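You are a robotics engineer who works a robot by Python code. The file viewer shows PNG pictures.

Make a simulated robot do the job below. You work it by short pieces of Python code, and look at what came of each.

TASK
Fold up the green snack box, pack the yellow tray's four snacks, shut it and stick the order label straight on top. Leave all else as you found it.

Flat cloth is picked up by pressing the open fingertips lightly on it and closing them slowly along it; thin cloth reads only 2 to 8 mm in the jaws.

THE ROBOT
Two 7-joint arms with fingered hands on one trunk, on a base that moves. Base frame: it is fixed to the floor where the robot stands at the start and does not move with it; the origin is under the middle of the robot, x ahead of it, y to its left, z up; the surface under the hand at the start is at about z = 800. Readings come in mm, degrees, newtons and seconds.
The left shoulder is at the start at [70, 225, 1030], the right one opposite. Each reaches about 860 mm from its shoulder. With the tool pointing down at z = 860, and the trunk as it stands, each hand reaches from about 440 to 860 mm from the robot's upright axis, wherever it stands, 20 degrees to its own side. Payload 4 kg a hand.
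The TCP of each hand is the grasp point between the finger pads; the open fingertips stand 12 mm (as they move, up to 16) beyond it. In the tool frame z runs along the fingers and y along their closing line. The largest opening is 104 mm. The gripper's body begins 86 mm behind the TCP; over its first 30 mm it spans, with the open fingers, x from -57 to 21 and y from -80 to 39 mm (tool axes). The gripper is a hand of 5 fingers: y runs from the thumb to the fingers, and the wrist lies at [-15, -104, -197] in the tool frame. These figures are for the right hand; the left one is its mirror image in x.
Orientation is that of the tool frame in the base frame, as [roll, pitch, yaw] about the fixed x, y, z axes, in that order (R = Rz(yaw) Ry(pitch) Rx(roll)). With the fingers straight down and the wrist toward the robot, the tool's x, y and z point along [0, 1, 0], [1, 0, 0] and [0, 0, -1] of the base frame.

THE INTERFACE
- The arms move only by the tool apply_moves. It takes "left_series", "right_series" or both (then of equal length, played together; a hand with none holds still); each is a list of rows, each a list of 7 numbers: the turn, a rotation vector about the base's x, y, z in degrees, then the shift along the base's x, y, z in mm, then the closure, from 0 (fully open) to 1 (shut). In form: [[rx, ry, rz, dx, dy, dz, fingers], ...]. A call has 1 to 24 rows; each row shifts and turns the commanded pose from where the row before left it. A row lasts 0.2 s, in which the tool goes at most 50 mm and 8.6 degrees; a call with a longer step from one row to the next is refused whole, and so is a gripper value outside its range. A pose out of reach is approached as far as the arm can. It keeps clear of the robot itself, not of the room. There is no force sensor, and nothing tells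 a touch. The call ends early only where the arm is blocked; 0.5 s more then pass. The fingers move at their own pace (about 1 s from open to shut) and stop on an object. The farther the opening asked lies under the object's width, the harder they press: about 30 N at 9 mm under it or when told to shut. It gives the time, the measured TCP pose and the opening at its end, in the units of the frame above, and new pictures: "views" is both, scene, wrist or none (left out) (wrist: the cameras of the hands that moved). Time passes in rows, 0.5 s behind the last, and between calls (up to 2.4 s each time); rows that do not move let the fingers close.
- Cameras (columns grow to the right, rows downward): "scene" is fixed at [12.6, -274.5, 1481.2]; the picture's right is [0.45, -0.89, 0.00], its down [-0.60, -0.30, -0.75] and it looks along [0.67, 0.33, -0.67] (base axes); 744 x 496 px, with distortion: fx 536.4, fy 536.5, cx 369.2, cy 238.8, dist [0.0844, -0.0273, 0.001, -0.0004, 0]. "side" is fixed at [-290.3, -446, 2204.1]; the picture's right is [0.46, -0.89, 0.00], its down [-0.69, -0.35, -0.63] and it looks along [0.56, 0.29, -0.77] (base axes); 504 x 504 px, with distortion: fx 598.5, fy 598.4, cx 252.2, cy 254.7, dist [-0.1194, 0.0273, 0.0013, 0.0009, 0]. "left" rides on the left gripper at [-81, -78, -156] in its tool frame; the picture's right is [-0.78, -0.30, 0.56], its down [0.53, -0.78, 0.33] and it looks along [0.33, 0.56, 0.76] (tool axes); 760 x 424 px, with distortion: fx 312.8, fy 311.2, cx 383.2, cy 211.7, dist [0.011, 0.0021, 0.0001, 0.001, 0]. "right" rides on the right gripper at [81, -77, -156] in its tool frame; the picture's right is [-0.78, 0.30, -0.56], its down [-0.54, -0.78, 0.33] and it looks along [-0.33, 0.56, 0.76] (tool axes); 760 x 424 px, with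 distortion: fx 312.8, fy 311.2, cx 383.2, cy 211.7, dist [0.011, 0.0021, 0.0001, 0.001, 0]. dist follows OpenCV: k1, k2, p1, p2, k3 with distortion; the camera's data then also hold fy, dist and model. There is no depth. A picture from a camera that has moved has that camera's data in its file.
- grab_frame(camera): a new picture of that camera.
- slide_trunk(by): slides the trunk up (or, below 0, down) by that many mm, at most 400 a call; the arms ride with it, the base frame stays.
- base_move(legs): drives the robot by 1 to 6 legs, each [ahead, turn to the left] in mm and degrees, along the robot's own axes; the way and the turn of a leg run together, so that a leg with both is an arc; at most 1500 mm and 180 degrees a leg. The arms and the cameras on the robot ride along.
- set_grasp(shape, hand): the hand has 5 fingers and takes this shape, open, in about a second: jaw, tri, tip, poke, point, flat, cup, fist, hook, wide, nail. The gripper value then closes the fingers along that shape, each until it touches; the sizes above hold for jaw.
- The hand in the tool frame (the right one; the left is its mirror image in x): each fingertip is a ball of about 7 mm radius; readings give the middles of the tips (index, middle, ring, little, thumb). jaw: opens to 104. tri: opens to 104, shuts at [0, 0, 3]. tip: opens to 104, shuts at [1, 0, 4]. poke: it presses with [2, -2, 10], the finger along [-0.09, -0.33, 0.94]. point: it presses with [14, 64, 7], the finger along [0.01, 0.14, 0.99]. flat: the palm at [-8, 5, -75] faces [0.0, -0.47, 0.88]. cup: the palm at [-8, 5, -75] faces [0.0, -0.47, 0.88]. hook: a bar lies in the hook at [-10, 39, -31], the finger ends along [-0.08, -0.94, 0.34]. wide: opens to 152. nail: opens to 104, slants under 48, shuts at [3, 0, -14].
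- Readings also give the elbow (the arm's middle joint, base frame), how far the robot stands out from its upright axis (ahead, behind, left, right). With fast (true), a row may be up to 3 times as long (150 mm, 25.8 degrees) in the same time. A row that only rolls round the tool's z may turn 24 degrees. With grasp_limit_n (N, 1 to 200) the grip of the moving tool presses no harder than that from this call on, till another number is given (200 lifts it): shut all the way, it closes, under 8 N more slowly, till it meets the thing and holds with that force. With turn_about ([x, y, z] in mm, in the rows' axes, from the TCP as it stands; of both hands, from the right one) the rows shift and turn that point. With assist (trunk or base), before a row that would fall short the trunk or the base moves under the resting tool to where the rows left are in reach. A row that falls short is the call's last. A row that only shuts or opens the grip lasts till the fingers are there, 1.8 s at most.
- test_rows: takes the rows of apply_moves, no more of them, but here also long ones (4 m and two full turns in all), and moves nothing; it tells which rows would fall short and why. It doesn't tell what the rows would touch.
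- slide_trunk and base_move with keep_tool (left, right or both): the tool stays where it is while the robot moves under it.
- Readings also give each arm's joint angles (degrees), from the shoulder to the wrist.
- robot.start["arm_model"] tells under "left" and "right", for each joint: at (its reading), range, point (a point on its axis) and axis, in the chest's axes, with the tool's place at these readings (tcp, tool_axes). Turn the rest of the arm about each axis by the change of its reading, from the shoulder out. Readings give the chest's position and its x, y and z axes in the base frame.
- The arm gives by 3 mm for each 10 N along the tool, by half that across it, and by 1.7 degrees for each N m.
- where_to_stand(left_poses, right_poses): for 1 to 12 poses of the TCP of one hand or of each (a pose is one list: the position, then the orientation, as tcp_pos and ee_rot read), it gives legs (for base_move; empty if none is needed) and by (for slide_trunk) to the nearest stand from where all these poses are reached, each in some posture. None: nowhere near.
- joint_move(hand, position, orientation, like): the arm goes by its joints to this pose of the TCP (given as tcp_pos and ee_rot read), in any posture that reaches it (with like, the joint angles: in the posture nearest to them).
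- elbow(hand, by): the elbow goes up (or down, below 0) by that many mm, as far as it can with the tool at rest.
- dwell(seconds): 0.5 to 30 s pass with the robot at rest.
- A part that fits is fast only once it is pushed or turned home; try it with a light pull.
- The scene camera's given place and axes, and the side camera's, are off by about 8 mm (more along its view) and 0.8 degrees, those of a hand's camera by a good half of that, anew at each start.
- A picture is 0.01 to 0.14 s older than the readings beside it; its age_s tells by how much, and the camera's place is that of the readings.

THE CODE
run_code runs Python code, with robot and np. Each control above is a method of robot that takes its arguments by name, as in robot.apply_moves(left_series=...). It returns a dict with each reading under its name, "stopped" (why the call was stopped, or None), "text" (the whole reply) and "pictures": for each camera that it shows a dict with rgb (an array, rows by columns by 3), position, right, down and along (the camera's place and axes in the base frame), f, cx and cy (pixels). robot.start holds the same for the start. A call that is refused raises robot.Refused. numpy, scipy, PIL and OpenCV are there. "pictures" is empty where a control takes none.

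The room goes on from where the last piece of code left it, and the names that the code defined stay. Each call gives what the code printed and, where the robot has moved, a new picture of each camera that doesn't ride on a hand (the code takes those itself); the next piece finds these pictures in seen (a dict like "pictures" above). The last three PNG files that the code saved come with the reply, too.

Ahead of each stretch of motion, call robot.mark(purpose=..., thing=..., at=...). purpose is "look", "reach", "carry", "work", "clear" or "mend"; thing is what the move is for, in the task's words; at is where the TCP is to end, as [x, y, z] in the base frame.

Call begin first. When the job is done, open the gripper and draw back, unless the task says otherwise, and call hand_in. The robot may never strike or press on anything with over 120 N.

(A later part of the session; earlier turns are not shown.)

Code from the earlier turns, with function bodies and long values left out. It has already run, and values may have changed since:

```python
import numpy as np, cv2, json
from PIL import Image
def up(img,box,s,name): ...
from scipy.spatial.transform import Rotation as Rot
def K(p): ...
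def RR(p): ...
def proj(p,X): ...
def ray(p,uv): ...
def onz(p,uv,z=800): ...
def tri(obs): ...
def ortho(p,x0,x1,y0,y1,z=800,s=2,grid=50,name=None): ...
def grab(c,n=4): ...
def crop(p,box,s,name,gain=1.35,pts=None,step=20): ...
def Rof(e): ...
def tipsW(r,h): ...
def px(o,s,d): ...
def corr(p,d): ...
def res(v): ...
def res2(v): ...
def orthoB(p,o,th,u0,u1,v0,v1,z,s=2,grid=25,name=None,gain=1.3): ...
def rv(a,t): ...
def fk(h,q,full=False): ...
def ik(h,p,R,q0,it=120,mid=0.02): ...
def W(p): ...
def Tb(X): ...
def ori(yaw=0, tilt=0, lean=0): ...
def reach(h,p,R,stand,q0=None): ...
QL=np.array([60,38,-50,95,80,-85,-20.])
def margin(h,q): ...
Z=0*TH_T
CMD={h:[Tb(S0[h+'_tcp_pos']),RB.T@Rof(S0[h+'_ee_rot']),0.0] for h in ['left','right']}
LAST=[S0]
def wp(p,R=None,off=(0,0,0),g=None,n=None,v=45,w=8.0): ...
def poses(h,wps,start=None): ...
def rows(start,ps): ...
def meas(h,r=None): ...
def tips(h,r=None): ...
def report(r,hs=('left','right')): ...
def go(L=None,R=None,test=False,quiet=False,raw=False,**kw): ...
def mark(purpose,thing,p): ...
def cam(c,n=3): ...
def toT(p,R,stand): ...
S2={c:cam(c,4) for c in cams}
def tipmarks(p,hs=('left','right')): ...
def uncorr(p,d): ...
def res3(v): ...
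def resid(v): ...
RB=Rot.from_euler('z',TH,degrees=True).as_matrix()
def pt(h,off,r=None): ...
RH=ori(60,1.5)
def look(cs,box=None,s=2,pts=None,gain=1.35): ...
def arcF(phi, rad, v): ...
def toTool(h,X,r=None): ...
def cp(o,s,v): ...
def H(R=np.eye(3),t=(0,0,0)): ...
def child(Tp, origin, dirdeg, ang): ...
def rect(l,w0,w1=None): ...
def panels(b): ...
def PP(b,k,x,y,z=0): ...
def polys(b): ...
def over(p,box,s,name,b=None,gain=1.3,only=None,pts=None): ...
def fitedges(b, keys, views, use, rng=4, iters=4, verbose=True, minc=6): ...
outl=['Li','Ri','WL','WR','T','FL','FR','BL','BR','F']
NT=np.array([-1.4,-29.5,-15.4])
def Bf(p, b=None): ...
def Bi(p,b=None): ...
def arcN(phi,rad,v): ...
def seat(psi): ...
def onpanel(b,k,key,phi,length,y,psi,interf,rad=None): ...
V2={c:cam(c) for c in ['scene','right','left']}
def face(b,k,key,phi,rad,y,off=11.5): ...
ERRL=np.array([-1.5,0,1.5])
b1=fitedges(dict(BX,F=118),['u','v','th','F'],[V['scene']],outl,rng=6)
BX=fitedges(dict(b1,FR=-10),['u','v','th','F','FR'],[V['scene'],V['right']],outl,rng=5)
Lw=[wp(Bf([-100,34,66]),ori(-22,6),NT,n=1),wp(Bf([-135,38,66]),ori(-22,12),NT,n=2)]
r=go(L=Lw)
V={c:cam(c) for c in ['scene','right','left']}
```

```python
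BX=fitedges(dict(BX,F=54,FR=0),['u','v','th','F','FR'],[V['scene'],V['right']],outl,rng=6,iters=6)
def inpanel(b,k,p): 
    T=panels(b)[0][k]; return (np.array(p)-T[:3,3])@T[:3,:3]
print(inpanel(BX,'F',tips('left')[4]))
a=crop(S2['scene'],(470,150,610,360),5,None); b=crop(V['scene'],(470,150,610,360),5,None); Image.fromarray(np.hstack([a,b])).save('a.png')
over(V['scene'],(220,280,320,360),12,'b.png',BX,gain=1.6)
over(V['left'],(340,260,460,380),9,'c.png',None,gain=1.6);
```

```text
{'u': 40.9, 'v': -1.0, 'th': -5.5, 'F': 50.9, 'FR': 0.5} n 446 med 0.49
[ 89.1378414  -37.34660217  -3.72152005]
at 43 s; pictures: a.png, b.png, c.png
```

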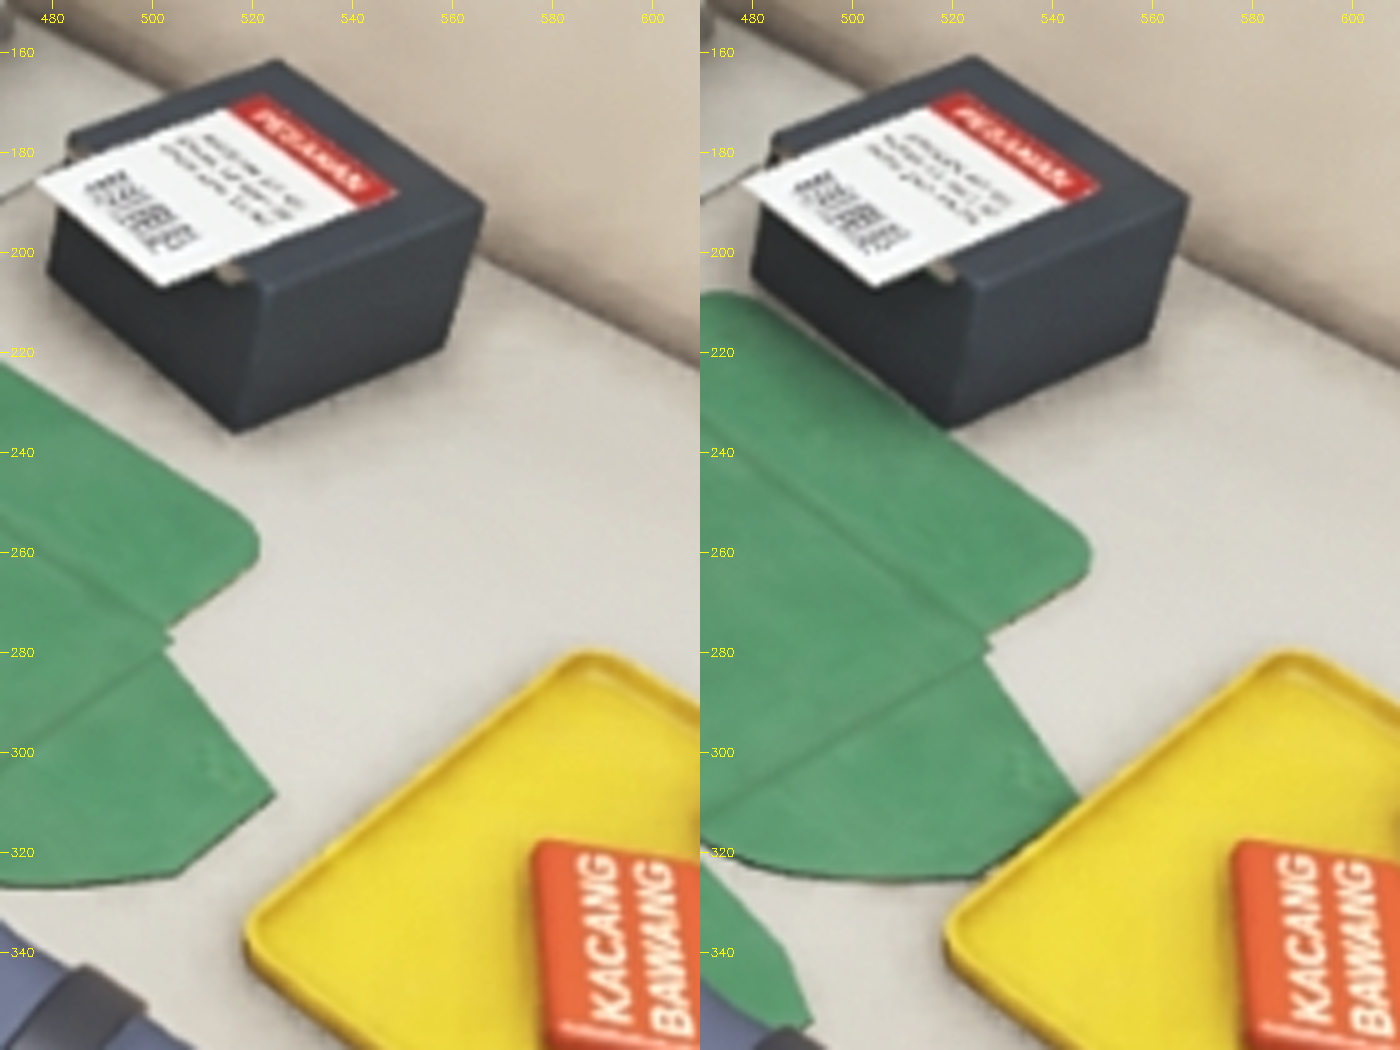

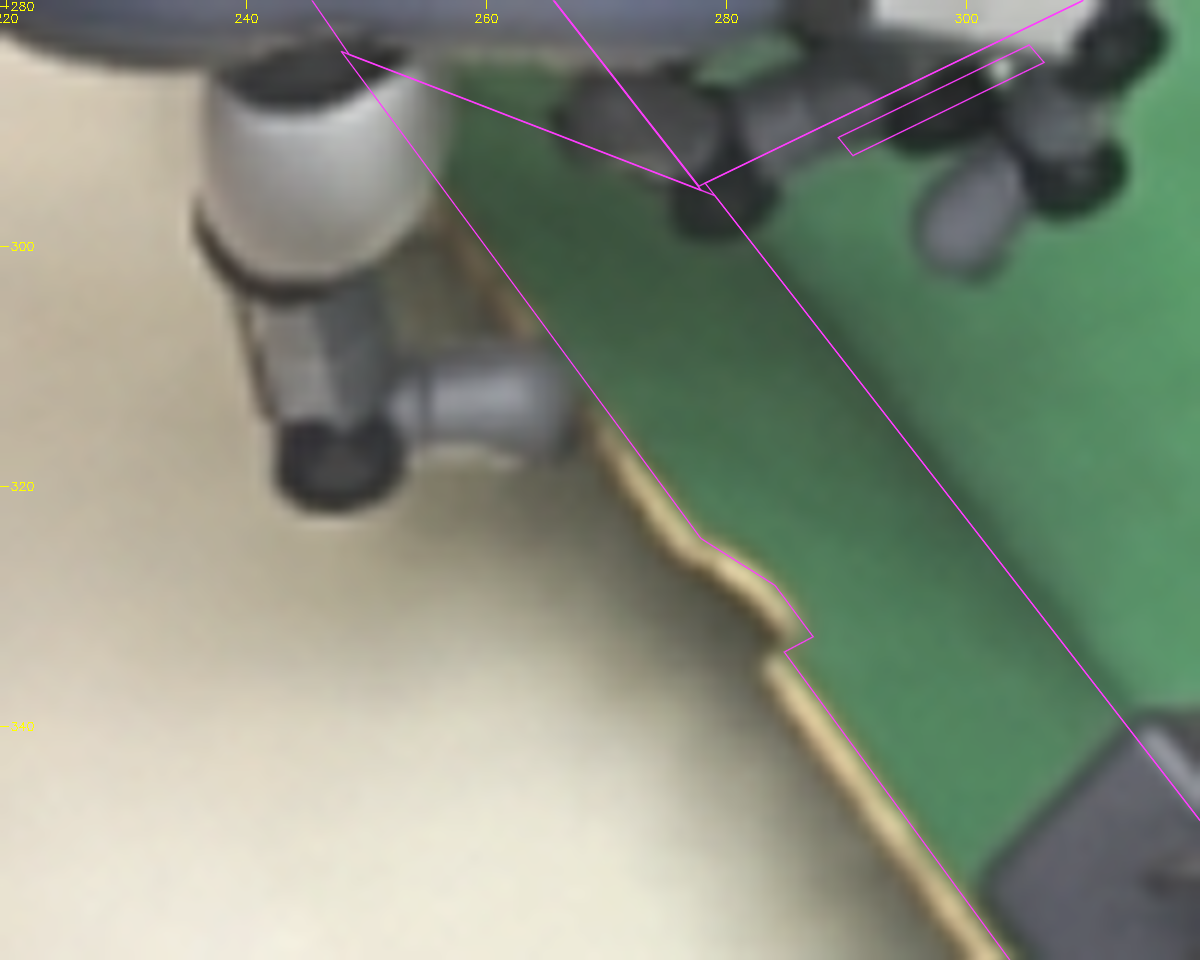

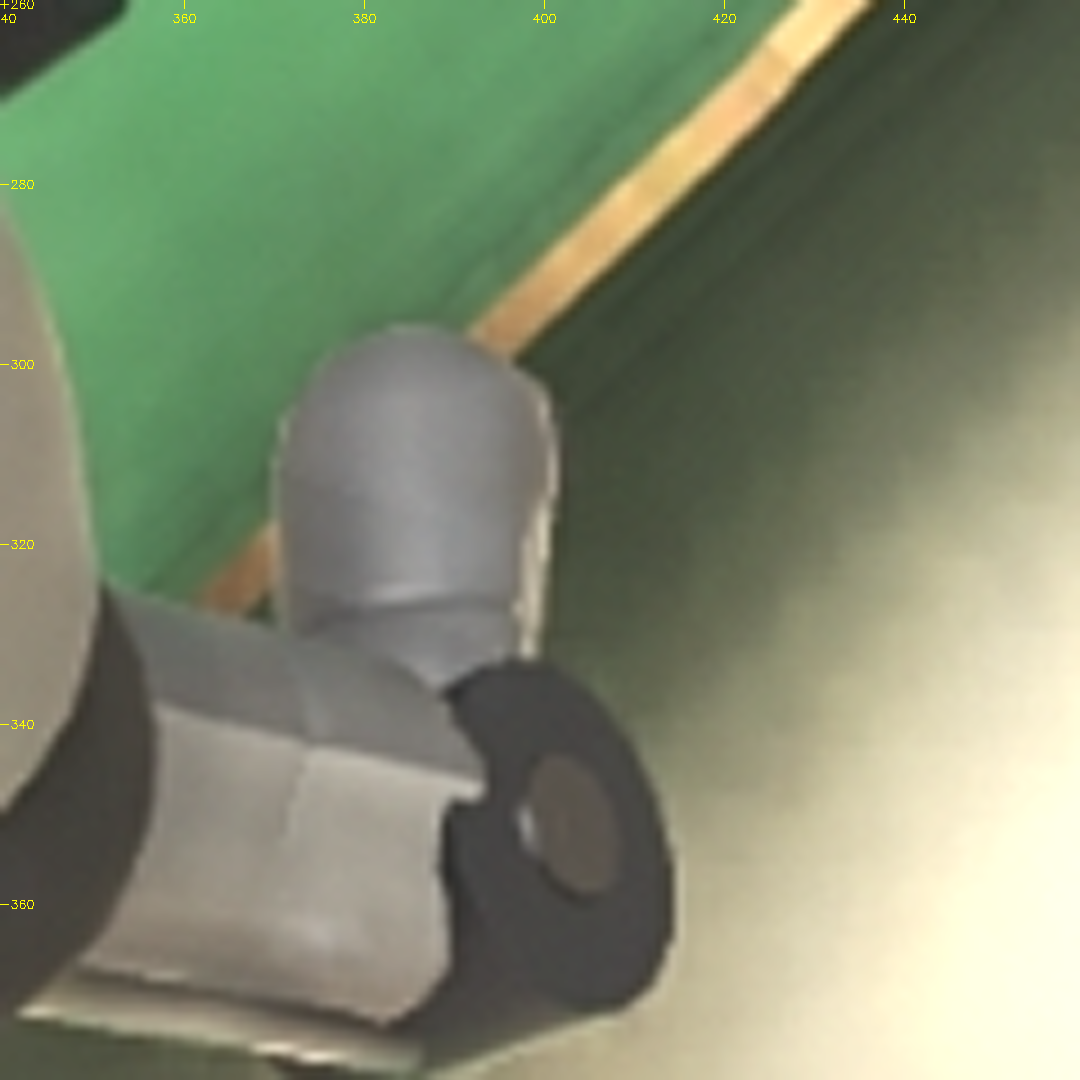

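```python
FT=np.array([6,106,-19.])
def tR(ws,h='right'):
    ps=poses(h,ws); 
    r=robot.test_rows(**{h+'_series':rows(CMD[h],ps)}); print(r['text'].split('\n')[0])
up_=wp([0,-130,100],RH,n=1)
tR([up_,wp([110,-230,40],ori(85,15),FT,n=3),wp([120,-95,12],ori(85,15),FT,n=2),wp([90,-95,62],ori(85,10),FT,n=2),wp([20,-95,30],ori(85,5),FT,n=2)])
tR([up_,wp([0,-290,10],ori(85,4),NT,n=3),wp([0,-260,55],ori(85,30),NT,n=2),wp([0,-140,20],ori(85,0),NT,n=2),wp([0,-80,110],ori(90,25),n=2),wp([0,-112,30],ori(90,0),n=2)])
ST=(-425.7,-216.2,23.5,349)
for nm,p,R,off in [('ins',[120,-95,12],ori(85,15),FT),('up',[90,-95,62],ori(85,10),FT),('over',[20,-95,30],ori(85,5),FT),('scoop',[0,-290,10],ori(85,4),NT),('sc2',[0,-260,55],ori(85,30),NT),('in',[0,-112,30],ori(90,0),Z),('in2',[0,-80,110],ori(90,25),Z)]:
    q,ep,er,pts=reach('right',np.array(p)-R@off,R,ST,QL); print(nm,q.round(),round(ep),round(er),pts[3].round())
for al in (0,10,20):
  for yw in (-5,-25):
    R=ori(yw,al); q,ep,er,pts=reach('left',[-75,40,160],R,ST,LAST[0]['left_joint angles']); print(al,yw,q.round(),round(ep),round(er),pts[3].round())
```

```text
right hand would fall short: row 3, 4, 5, 6, 7, 8, 9 (row 3: joint 3, 7 at its end (1 is at the shoulder); short by 22.0 mm and 3.0 degrees; another posture of the arm reaches the last pose; with assist the robot looks for a place from which the rows are in reach)
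right hand would fall short: row 4, 5, 6 (row 4: joint 3, 7 at its end (1 is at the shoulder); short by 6.0 mm and 1.0 degrees; another posture of the arm reaches the last pose; with assist the robot looks for a place from which the rows are in reach)
ins [ 25.  52. -40.  98.  90. -45. -48.] 0 0 [ -77. -584.  161.]
up [ 29.  57. -41. 111.  82. -51. -29.] 0 0 [ -68. -601.  191.]
over [ 25.  60. -46. 123.  68. -50. -14.] 0 0 [ -80. -615.  194.]
scoop [ 17.  73. -43. 127.  74. -41. -20.] 0 0 [-106. -662.  247.]
sc2 [ -7.  75. -22. 127. 119. -21. -65.] 0 0 [-139. -682.  255.]
in [ 41.  42. -55. 119.  62. -67.  -5.] 0 0 [ -28. -517.  163.]
in2 [ 32.  46. -42. 124.  70. -48. -13.] 0 0 [ -54. -547.  152.]
0 -5 [ 58.  42. -53. 136.  53. -93.  48.] 0 0 [-331.  298.  222.]
0 -25 [ 61.  48. -55. 132.  67. -78.  26.] 0 0 [-354.  316.  245.]
10 -5 [ 51.  46. -51. 142.  42. -85.  49.] 0 0 [-365.  304.  208.]
10 -25 [ 54.  55. -53. 136.  61. -66.  26.] 0 0 [-397.  325.  240.]
20 -5 [ 52.  54. -59. 144.  33. -71.  54.] 9 2 [-396.  321.  230.]
20 -25 [ 46.  61. -51. 140.  53. -52.  27.] 0 0 [-440.  329.  238.]
at 43 s; pictures: scene, side
```

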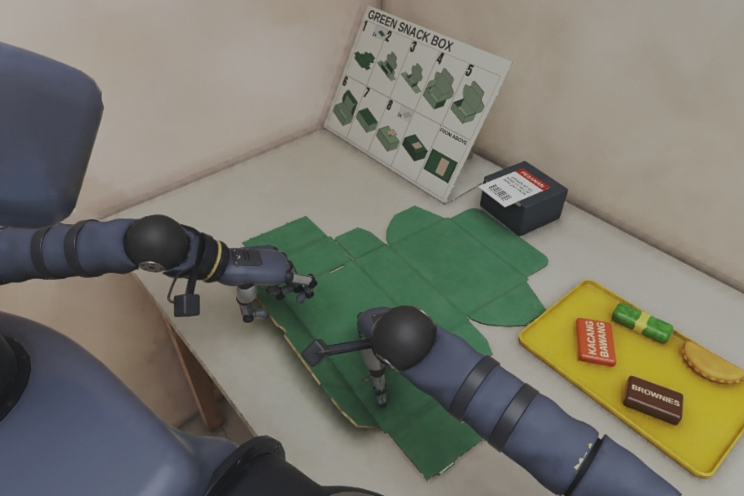

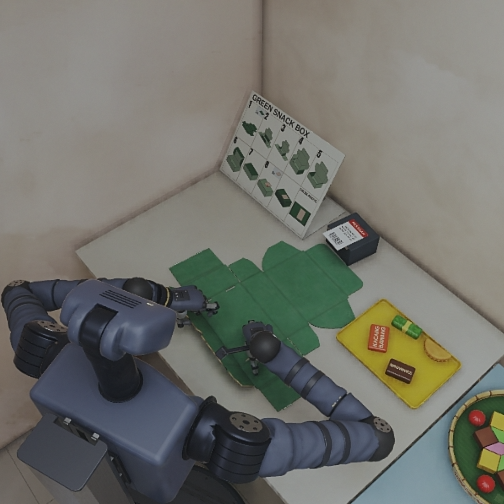

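```python
def Rz(a): return Rot.from_euler('z',a,degrees=True).as_matrix()
BT=dict(BX,u=-2,v=8,th=0); dR=Rz(BT['th']-BX['th'])
pr=Bf(Bi(CMD['right'][0]),BT); pr[2]=7
Lw=[wp(Bf([-146,38,60]),ori(-22,14),NT,n=1),wp(Bf([-146,38,48],BT),ori(-22,22),NT,n=4)]
Rw=[wp(CMD['right'][0]+[0,0,2],n=1),wp(pr,dR@CMD['right'][1],n=4)]
r=go(Lw,Rw,test=True); assert 'every row' in r['text']
mark('mend','green snack box',pr)
r=go(Lw,Rw)
V={c:cam(c) for c in ['scene','right','left']}
over(V['scene'],(180,200,560,490),3,'a.png',BT); over(V['right'],(0,0,760,424),2,'b.png',None);
```

```text
5 rows; every row is in reach
left fingertips at the last pose, as now bent (base frame): [[396.0, 90.0, 872.0], [372.0, 128.0, 890.0], [379.0, 144.0, 897.0], [385.0, 154.0, 902.0], [357.0, 130.0, 850.0]]
right fingertips at the last pose, as now bent (base frame): [[445.0, -7.0, 805.0], [458.0, -19.0, 804.0], [469.0, -32.0, 808.0], [478.0, -44.0, 827.0], [361.0, -90.0, 807.0]]
t44.4 left tcp [-118.2   34.6   47.9] err [-1.5 -0.3  3.1] rot [-0.1  0.1 -0. ] w 44.9 q [20, 65, -54, 140, 20, -37, 37] elb [-506.  313.  205.] chest 1149.5
    tips [[-97.4, 25.5, 72.4], [-135.4, 50.7, 90.0], [-149.5, 45.9, 51.0]] tool [[-0.7, 30.2, -14.3], [8.4, -4.7, -47.3], [-1.3, -29.7, -15.3]]
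t44.4 right tcp [-29.5 -97.9  13.2] err [3.3 1.6 6.2] rot [ 0.5 -0.8 -0.3] w 97.6 q [50, 42, -76, 128, -146, 67, -138] elb [  -7. -505.  186.] chest 1149.5
    tips [[-10.8, -42.8, 10.3], [4.5, -50.1, 9.5], [-54.1, -151.2, 11.0]] tool [[6.2, 57.8, 3.1], [-10.8, 57.6, 4.1], [0.0, -58.8, 1.9]]
at 45 s; pictures: scene, side, a.png, b.png
```

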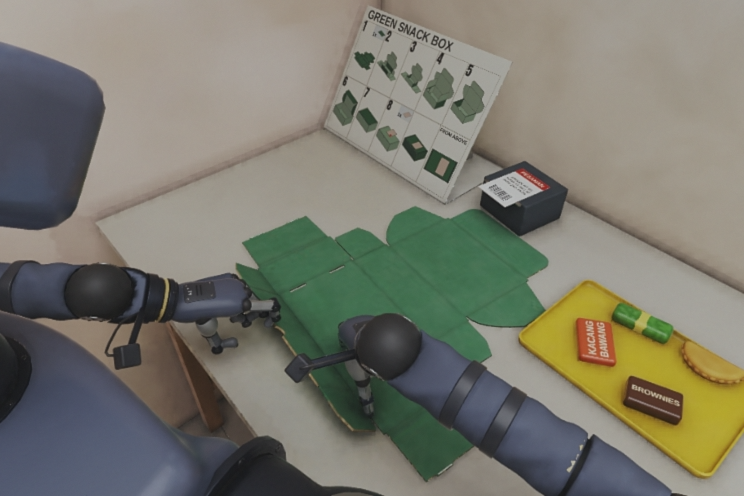

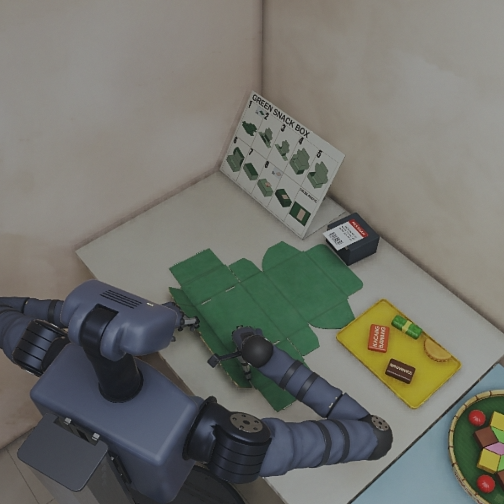

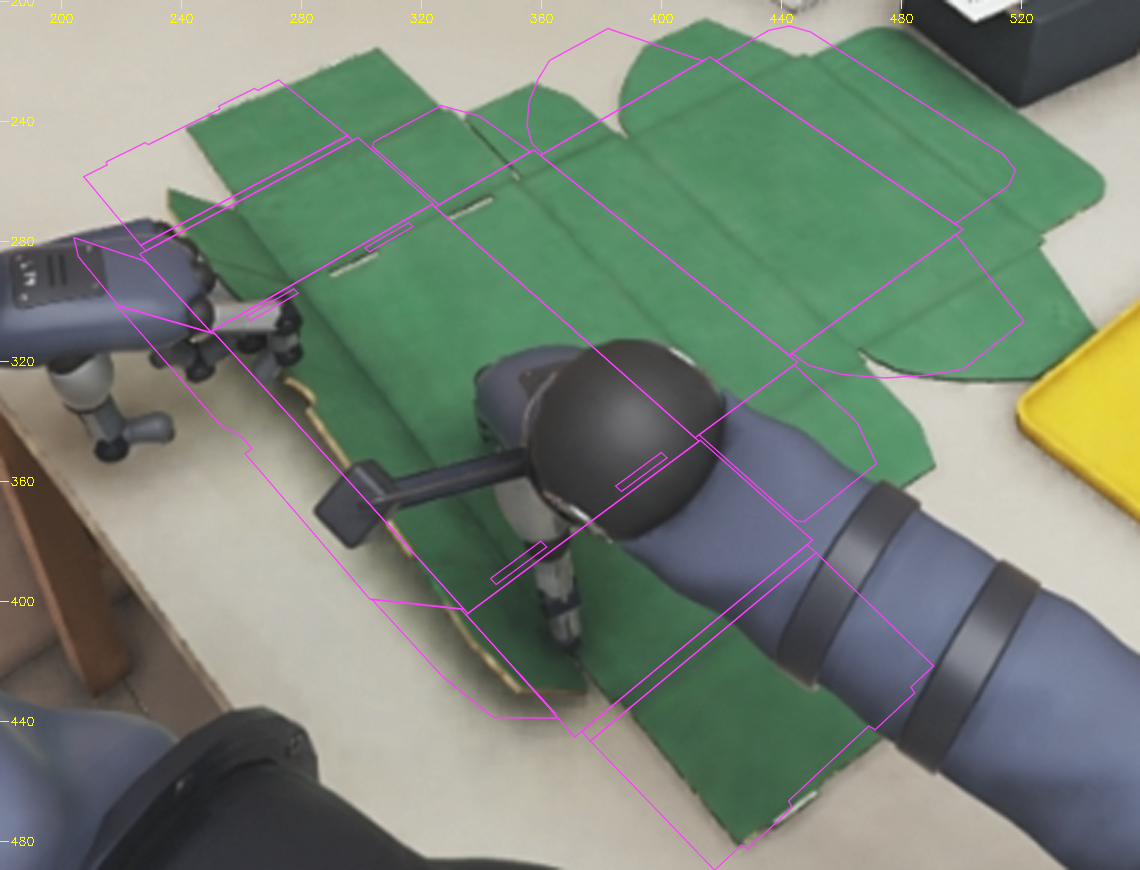

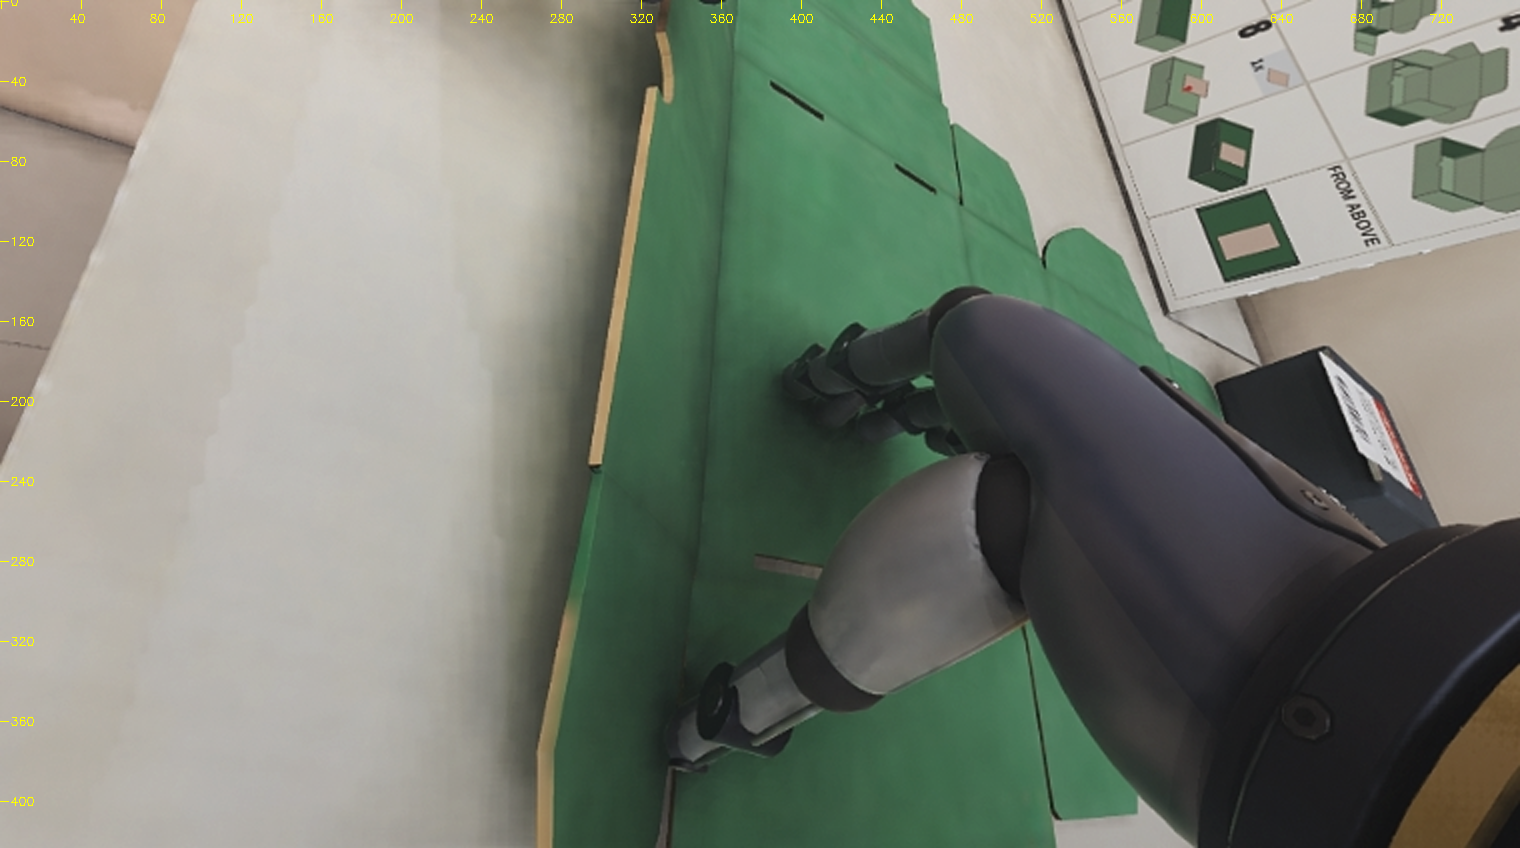

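```python
BX=fitedges(dict(BX,F=49),['u','v','th','F','FR'],[V['scene'],V['right']],outl,rng=6,iters=5)
RP=ori(BX['th'],38)
pre=PP(dict(BX,F=50),'F',112,-50); grip=PP(dict(BX,F=50),'F',54,-50)
print(Bi(pre),Bi(grip))
Lw=[wp(pre+[0,0,6],RP,n=3,g=0.3)]
Rw=[wp(CMD['right'][0]+[12,0,22],n=1),wp([60,-200,130],ori(60,5),n=4)]
r=go(Lw,Rw,test=True); assert 'every row' in r['text']
mark('reach','green snack box front wall',grip)
r=go(Lw,Rw)
r=robot.set_grasp(shape='jaw',hand='left'); CMD['left'][2]=0; report(r,['left'])
V={c:cam(c) for c in ['scene','left']}
over(V['scene'],(100,150,560,490),3,'a.png',BX); over(V['left'],(0,0,760,424),2,'b.png',BX);
```

```text
{'u': 40.8, 'v': -0.5, 'th': -5.8, 'F': 49.3, 'FR': -3.1} n 469 med 0.51
[-148.99221228   50.           86.54697763] [-111.71053092   50.           42.11639993]
5 rows; left hand would fall short: row 3 (row 3: joint 4 at its end (1 is at the shoulder); short by 10.0 mm and 4.0 degrees; the last pose is in reach with the trunk moved by 50.0 mm; with assist the robot looks for a place from which the rows are in reach)
left fingertips at the last pose, as now bent (base frame): [[418.0, 120.0, 925.0], [382.0, 151.0, 930.0], [383.0, 169.0, 935.0], [385.0, 181.0, 939.0], [377.0, 143.0, 888.0]]
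right fingertips at the last pose, as now bent (base frame): [[495.0, -140.0, 934.0], [504.0, -154.0, 933.0], [516.0, -167.0, 937.0], [522.0, -181.0, 956.0], [405.0, -215.0, 925.0]]
Traceback (most recent call last):
  File "code38", line 8, in <module>
    r=go(Lw,Rw,test=True); assert 'every row' in r['text']
                                  ^^^^^^^^^^^^^^^^^^^^^^^^
AssertionError
at 45 s; pictures: scene, side
```

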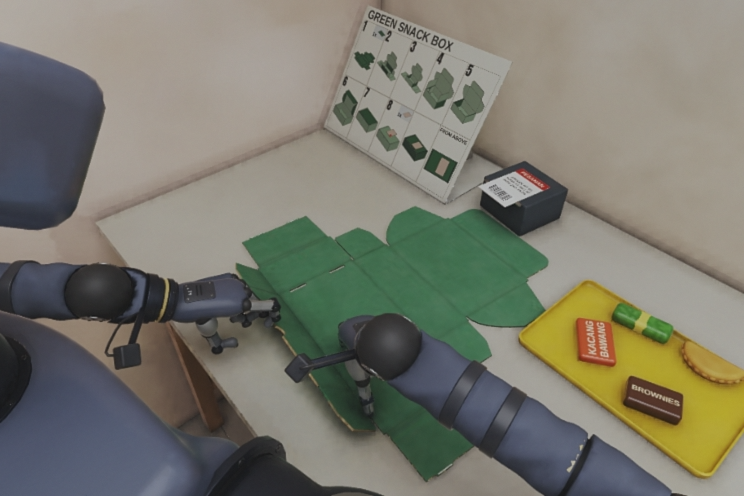

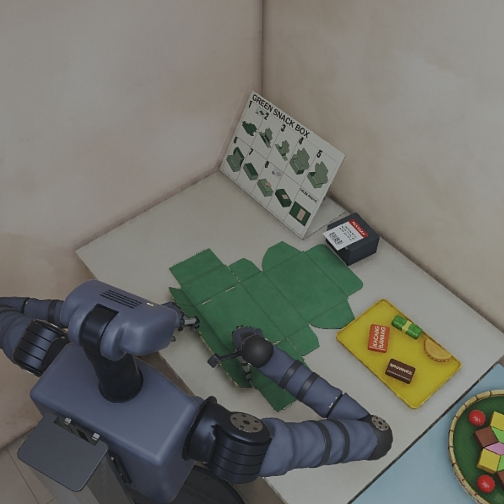

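```python
RP=ori(BX['th'],28); grip=PP(dict(BX,F=53),'F',54,-50)
Lw=[wp(Bf([-120,50,82]),RP,n=3,g=0.3)]
r=go(Lw,Rw,test=True); assert 'every row' in r['text']
mark('reach','green snack box front wall',grip)
r=go(Lw,Rw)
r=robot.set_grasp(shape='jaw',hand='left'); CMD['left'][2]=0; report(r,['left'])
V={c:cam(c) for c in ['scene','left']}
b1=fitedges(BX,['u','v','th','F'],[V['scene']],outl,rng=5)
over(V['scene'],(100,150,560,490),3,'a.png',b1); over(V['left'],(0,0,760,424),2,'b.png',b1);
```

```text
5 rows; every row is in reach
left fingertips at the last pose, as now bent (base frame): [[448.0, 103.0, 911.0], [413.0, 134.0, 924.0], [415.0, 151.0, 931.0], [417.0, 163.0, 936.0], [401.0, 129.0, 884.0]]
right fingertips at the last pose, as now bent (base frame): [[495.0, -140.0, 934.0], [504.0, -154.0, 933.0], [516.0, -167.0, 937.0], [522.0, -181.0, 956.0], [405.0, -215.0, 925.0]]
t47.4 left tcp [-73.8  60.3  83.4] err [-0.2 -0.9  1.4] rot [ 0.   0.  -0.2] w 72.9 q [17, 56, -47, 141, 5, -51, 50] elb [-493.  291.  166.] chest 1150.1
    tips [[-34.0, 56.0, 99.8], [-99.1, 71.4, 123.0], [-111.0, 64.3, 60.5]] tool [[-0.2, 43.0, 4.3], [8.4, -4.7, -47.3], [0.1, -43.8, 2.7]]
t47.4 right tcp [  61.1 -199.9  131.8] err [1.1 0.1 1.8] rot [-0.1 -0.1 -0.2] w 98.8 q [60, 68, -63, 132, -118, 59, -151] elb [ -36. -615.  288.] chest 1150.1
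    tips [[84.9, -146.8, 133.7], [100.7, -154.6, 132.2], [31.7, -250.4, 124.8]] tool [[6.2, 57.8, 3.1], [-11.4, 58.9, 4.8], [0.0, -58.8, 1.9]]
t48.3 left tcp [-73.7  60.3  83.2] err [-0.1 -1.   1.2] rot [ 0.   0.  -0.2] w 90.7 q [17, 56, -47, 141, 5, -51, 50] elb [-493.  291.  166.] chest 1150.1
    tips [[-22.9, 49.0, 107.8], [-26.3, 65.8, 103.5], [-125.3, 65.3, 54.9]] tool [[-6.0, 57.2, 2.5], [10.4, 50.6, 3.9], [-0.3, -59.1, 0.6]]
{'u': 39.7, 'v': 0.2, 'th': -5.7, 'F': 49.8} n 279 med 0.28
at 49 s; pictures: scene, side, a.png, b.png
```

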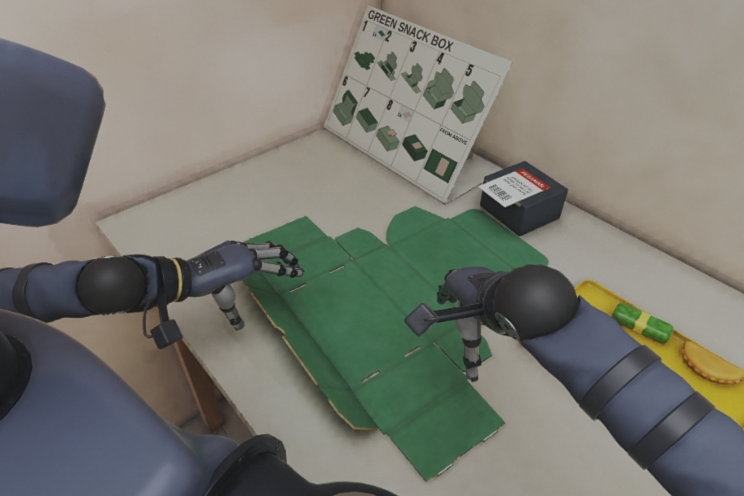

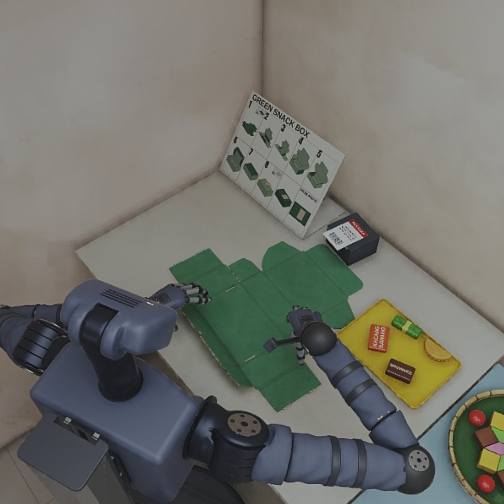

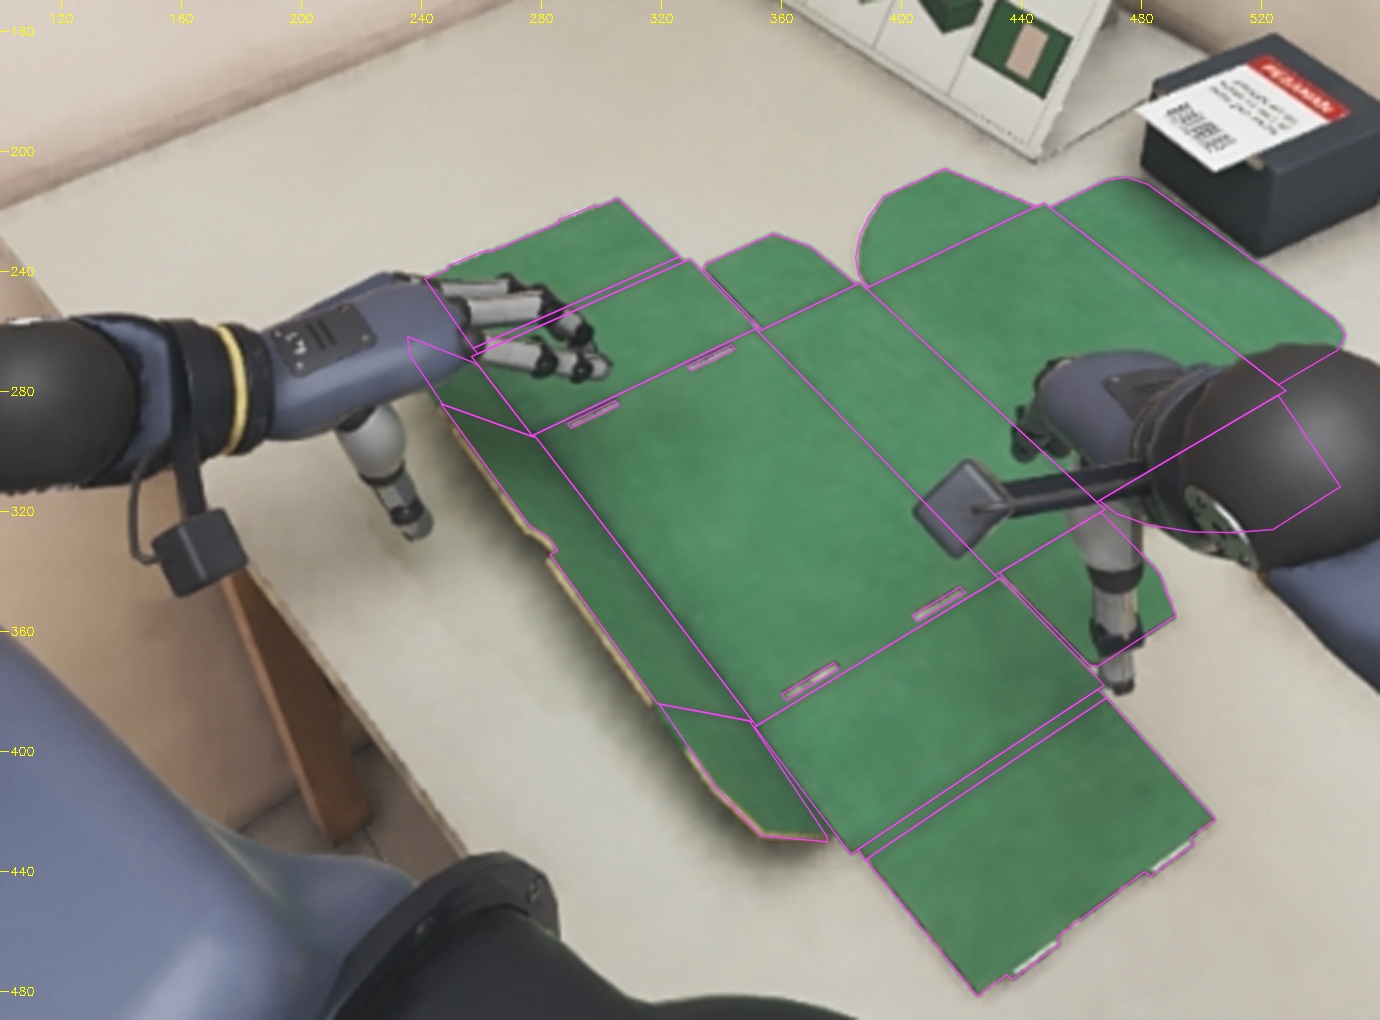

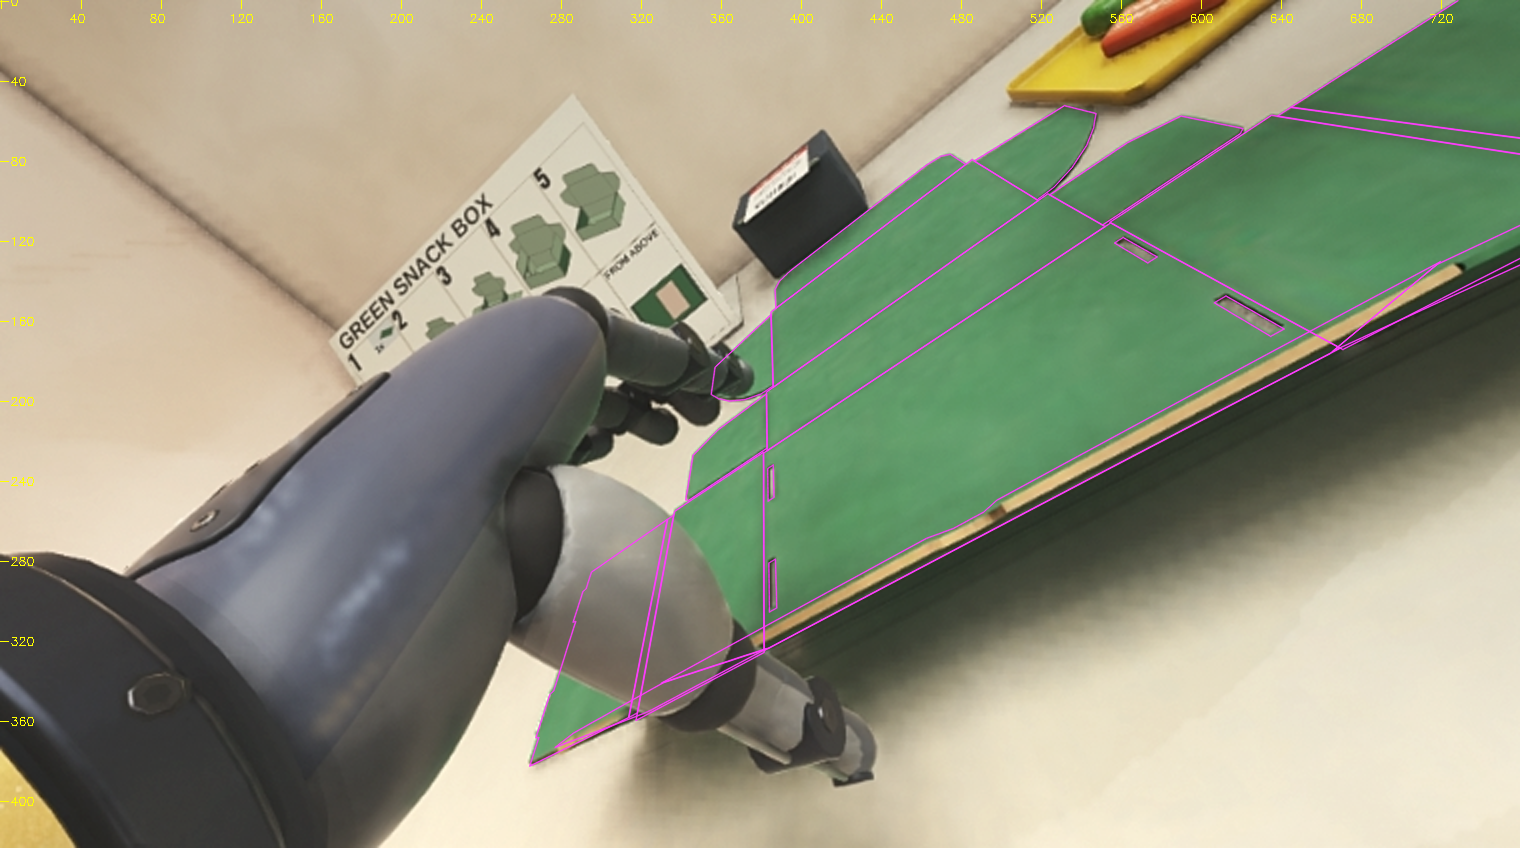

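```python
BX=b1
qa=np.array(LAST[0]['right_joint angles'])
for tgt,Rt in [([125,-235,110],ori(85,15)),([130,-260,130],ori(70,30))]:
    qb,ep,er,pts=reach('right',np.array(tgt)-Rt@FT,Rt,ST,[25,52,-40,98,90,-45,-48]); print(qb.round(),ep,er)
    A=toT(*fk('right',qa),ST)[0]; Bq=toT(*fk('right',qb),ST)[0]
    for s in np.linspace(0,1,11):
        p,R=toT(*fk('right',qa+(qb-qa)*s),ST); t=np.clip((p-A)@(Bq-A)/((Bq-A)@(Bq-A)),0,1)
        print(round(s,1),p.round(0),'dev',round(np.linalg.norm(p-A-t*(Bq-A))),'cam',(p+R@[81,-77,-156]).round(),'fing',(p+R@[0,59,4]).round(),'th',(p+R@[0,-59,4]).round())
```

```text
[ 10.  78. -23. 104. 121. -48. -64.] 0.0013239282180655058 0.00024817513791526916
0.0 [  61. -202.  132.] dev 0 cam [ -55. -239.  281.] fing [  90. -150.  133.] th [  31. -252.  123.]
0.1 [   2. -167.  153.] dev 71 cam [ -35. -239.  327.] fing [  38. -120.  151.] th [ -36. -212.  149.]
0.2 [ -16. -141.  212.] dev 126 cam [  18. -254.  363.] fing [ 24. -99. 200.] th [ -61. -178.  220.]
0.3 [  18. -132.  277.] dev 167 cam [  89. -286.  368.] fing [ 57. -95. 253.] th [ -26. -163.  303.]
0.4 [  92. -149.  318.] dev 196 cam [ 154. -330.  336.] fing [ 122. -114.  282.] th [  60. -178.  359.]
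0.5 [ 180. -189.  314.] dev 218 cam [ 190. -377.  275.] fing [ 196. -152.  271.] th [ 166. -221.  362.]
0.6 [ 249. -243.  264.] dev 228 cam [ 187. -416.  207.] fing [ 250. -200.  223.] th [ 253. -282.  308.]
0.7 [ 274. -295.  186.] dev 197 cam [ 150. -438.  154.] fing [ 266. -245.  156.] th [ 290. -343.  216.]
0.8 [ 251. -330.  110.] dev 136 cam [  98. -443.  134.] fing [ 241. -273.   94.] th [ 268. -385.  121.]
0.9 [ 192. -341.   63.] dev 70 cam [  53. -440.  151.] fing [ 187. -282.   63.] th [ 201. -399.   56.]
1.0 [ 122. -333.   64.] dev 0 cam [  32. -440.  195.] fing [ 128. -275.   76.] th [ 118. -388.   45.]
[-39.  75.  17. 112. 141. -28. -82.] 0.13170894062331936 0.010669466218057744
0.0 [  61. -202.  132.] dev 0 cam [ -55. -239.  281.] fing [  90. -150.  133.] th [  31. -252.  123.]
0.1 [ -14. -172.  145.] dev 82 cam [ -41. -242.  322.] fing [  19. -124.  141.] th [ -51. -218.  144.]
0.2 [ -46. -150.  202.] dev 138 cam [   7. -260.  350.] fing [ -11. -105.  187.] th [ -88. -191.  214.]
0.3 [ -22. -146.  268.] dev 169 cam [  74. -292.  346.] fing [  10. -103.  241.] th [ -60. -182.  295.]
0.4 [  47. -163.  307.] dev 180 cam [ 132. -335.  303.] fing [  69. -122.  271.] th [  23. -199.  347.]
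0.5 [ 131. -202.  299.] dev 182 cam [ 160. -380.  234.] fing [ 139. -158.  261.] th [ 125. -241.  343.]
0.6 [ 197. -253.  247.] dev 182 cam [ 148. -417.  161.] fing [ 191. -203.  215.] th [ 208. -298.  283.]
0.7 [ 222. -300.  170.] dev 155 cam [ 104. -438.  108.] fing [ 210. -245.  153.] th [ 241. -353.  188.]
0.8 [ 203. -333.   98.] dev 103 cam [  47. -445.   91.] fing [ 194. -274.   98.] th [ 219. -389.   95.]
0.9 [ 156. -344.   57.] dev 49 cam [   2. -444.  111.] fing [ 158. -287.   73.] th [ 159. -399.   35.]
1.0 [ 107. -339.   61.] dev 0 cam [ -18. -448.  157.] fing [ 126. -289.   87.] th [  91. -385.   28.]
at 49 s; pictures: none, as the robot has not moved
```

```python
def jmove(h,p,R,like):
    e=Rot.from_matrix(RB@R).as_euler('xyz',degrees=True)
    r=robot.joint_move(hand=h,position=[float(x) for x in W(p)],orientation=[float(x) for x in e],like=[float(x) for x in like])
    CMD[h][0]=np.array(p,float); CMD[h][1]=R; report(r,[h]); return r
Rt=ori(72,22); pt_=np.array([125,-305,135.])
qb,ep,er,pts=reach('right',pt_,Rt,ST,[30,52,-40,105,80,-45,-30]); print(qb.round(),ep,er,pts[3])
for s in np.linspace(0,1,11):
    p,R=toT(*fk('right',qa+(qb-qa)*s),ST); print(p.round(0),end=' ')
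mark('reach','green snack box back wall',pt_)
try:
    r=jmove('right',pt_,Rt,qb)
    r=robot.set_grasp(shape='flat',hand='right'); report(r,['right']); print(r['right_fingertips'])
except robot.Refused as e: print('REFUSED',e)
```

```text
[  4.  91. -18. 116. 130. -27. -53.] 0.07865062301252548 0.01557598779899299 [-122.94099301 -689.84425878  350.36684576]
[  61. -202.  132.] [  -6. -178.  149.] [ -36. -159.  204.] [ -19. -151.  270.] [  40. -161.  318.] [ 117. -189.  330.] [ 185. -230.  301.] [ 221. -271.  245.] [ 217. -301.  184.] [ 179. -312.  142.] [ 125. -305.  135.] t54.7 right tcp [ 125.7 -305.   135.8] err [0.7 0.  0.8] rot [ 0.1 -0.   0.1] w 98.8 q [5, 92, -20, 116, 132, -27, -56] elb [-124. -690.  353.] chest 1149.9
    tips [[136.7, -251.0, 154.7], [153.9, -254.9, 153.5], [107.7, -356.2, 112.4]] tool [[6.2, 57.8, 3.1], [-11.4, 58.9, 4.8], [1.4, -59.1, 1.3]]
t55.9 right tcp [ 125.5 -304.9  135.6] err [0.5 0.1 0.6] rot [ 0.1 -0.   0.1] w 0.0 q [6, 92, -20, 116, 132, -27, -56] elb [-128. -690.  355.] chest 1149.9
    tips [[138.4, -226.9, 190.7], [163.3, -224.2, 189.3], [90.1, -260.5, 195.9]] tool [[11.7, 93.2, -21.6], [-11.2, 102.1, -16.5], [47.3, 51.7, -44.1]]
[[11.7, 93.2, -21.6], [-11.2, 102.1, -16.5], [-31.6, 94.9, -19.6], [-53.8, 70.4, -29.6], [47.3, 51.7, -44.1]]
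at 56 s; pictures: scene, side
```

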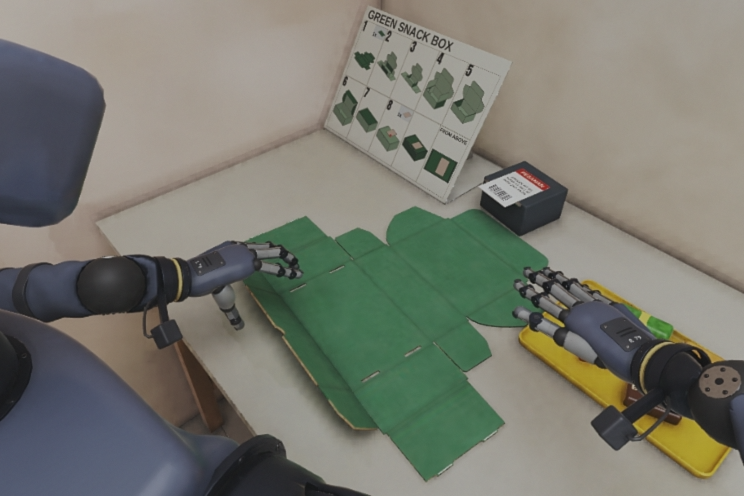

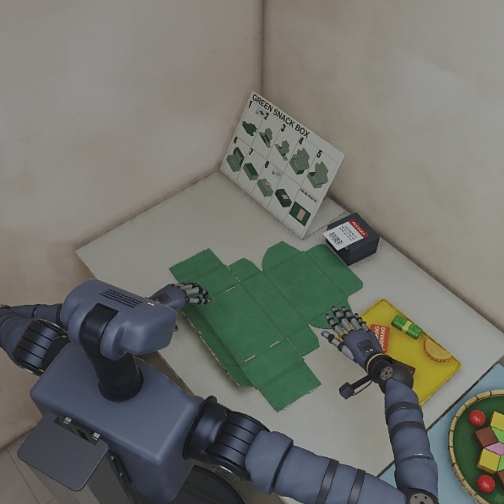

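```python
V={c:cam(c,6) for c in ['scene','right','side','left']}
Tp=tips('right')
over(V['scene'],(500,250,744,470),6,'a.png',None,pts=Tp,gain=1.5); over(V['right'],(0,0,760,424),2,'b.png',None,pts=Tp,gain=1.5);
```

```text
at 68 s; pictures: a.png, b.png
```

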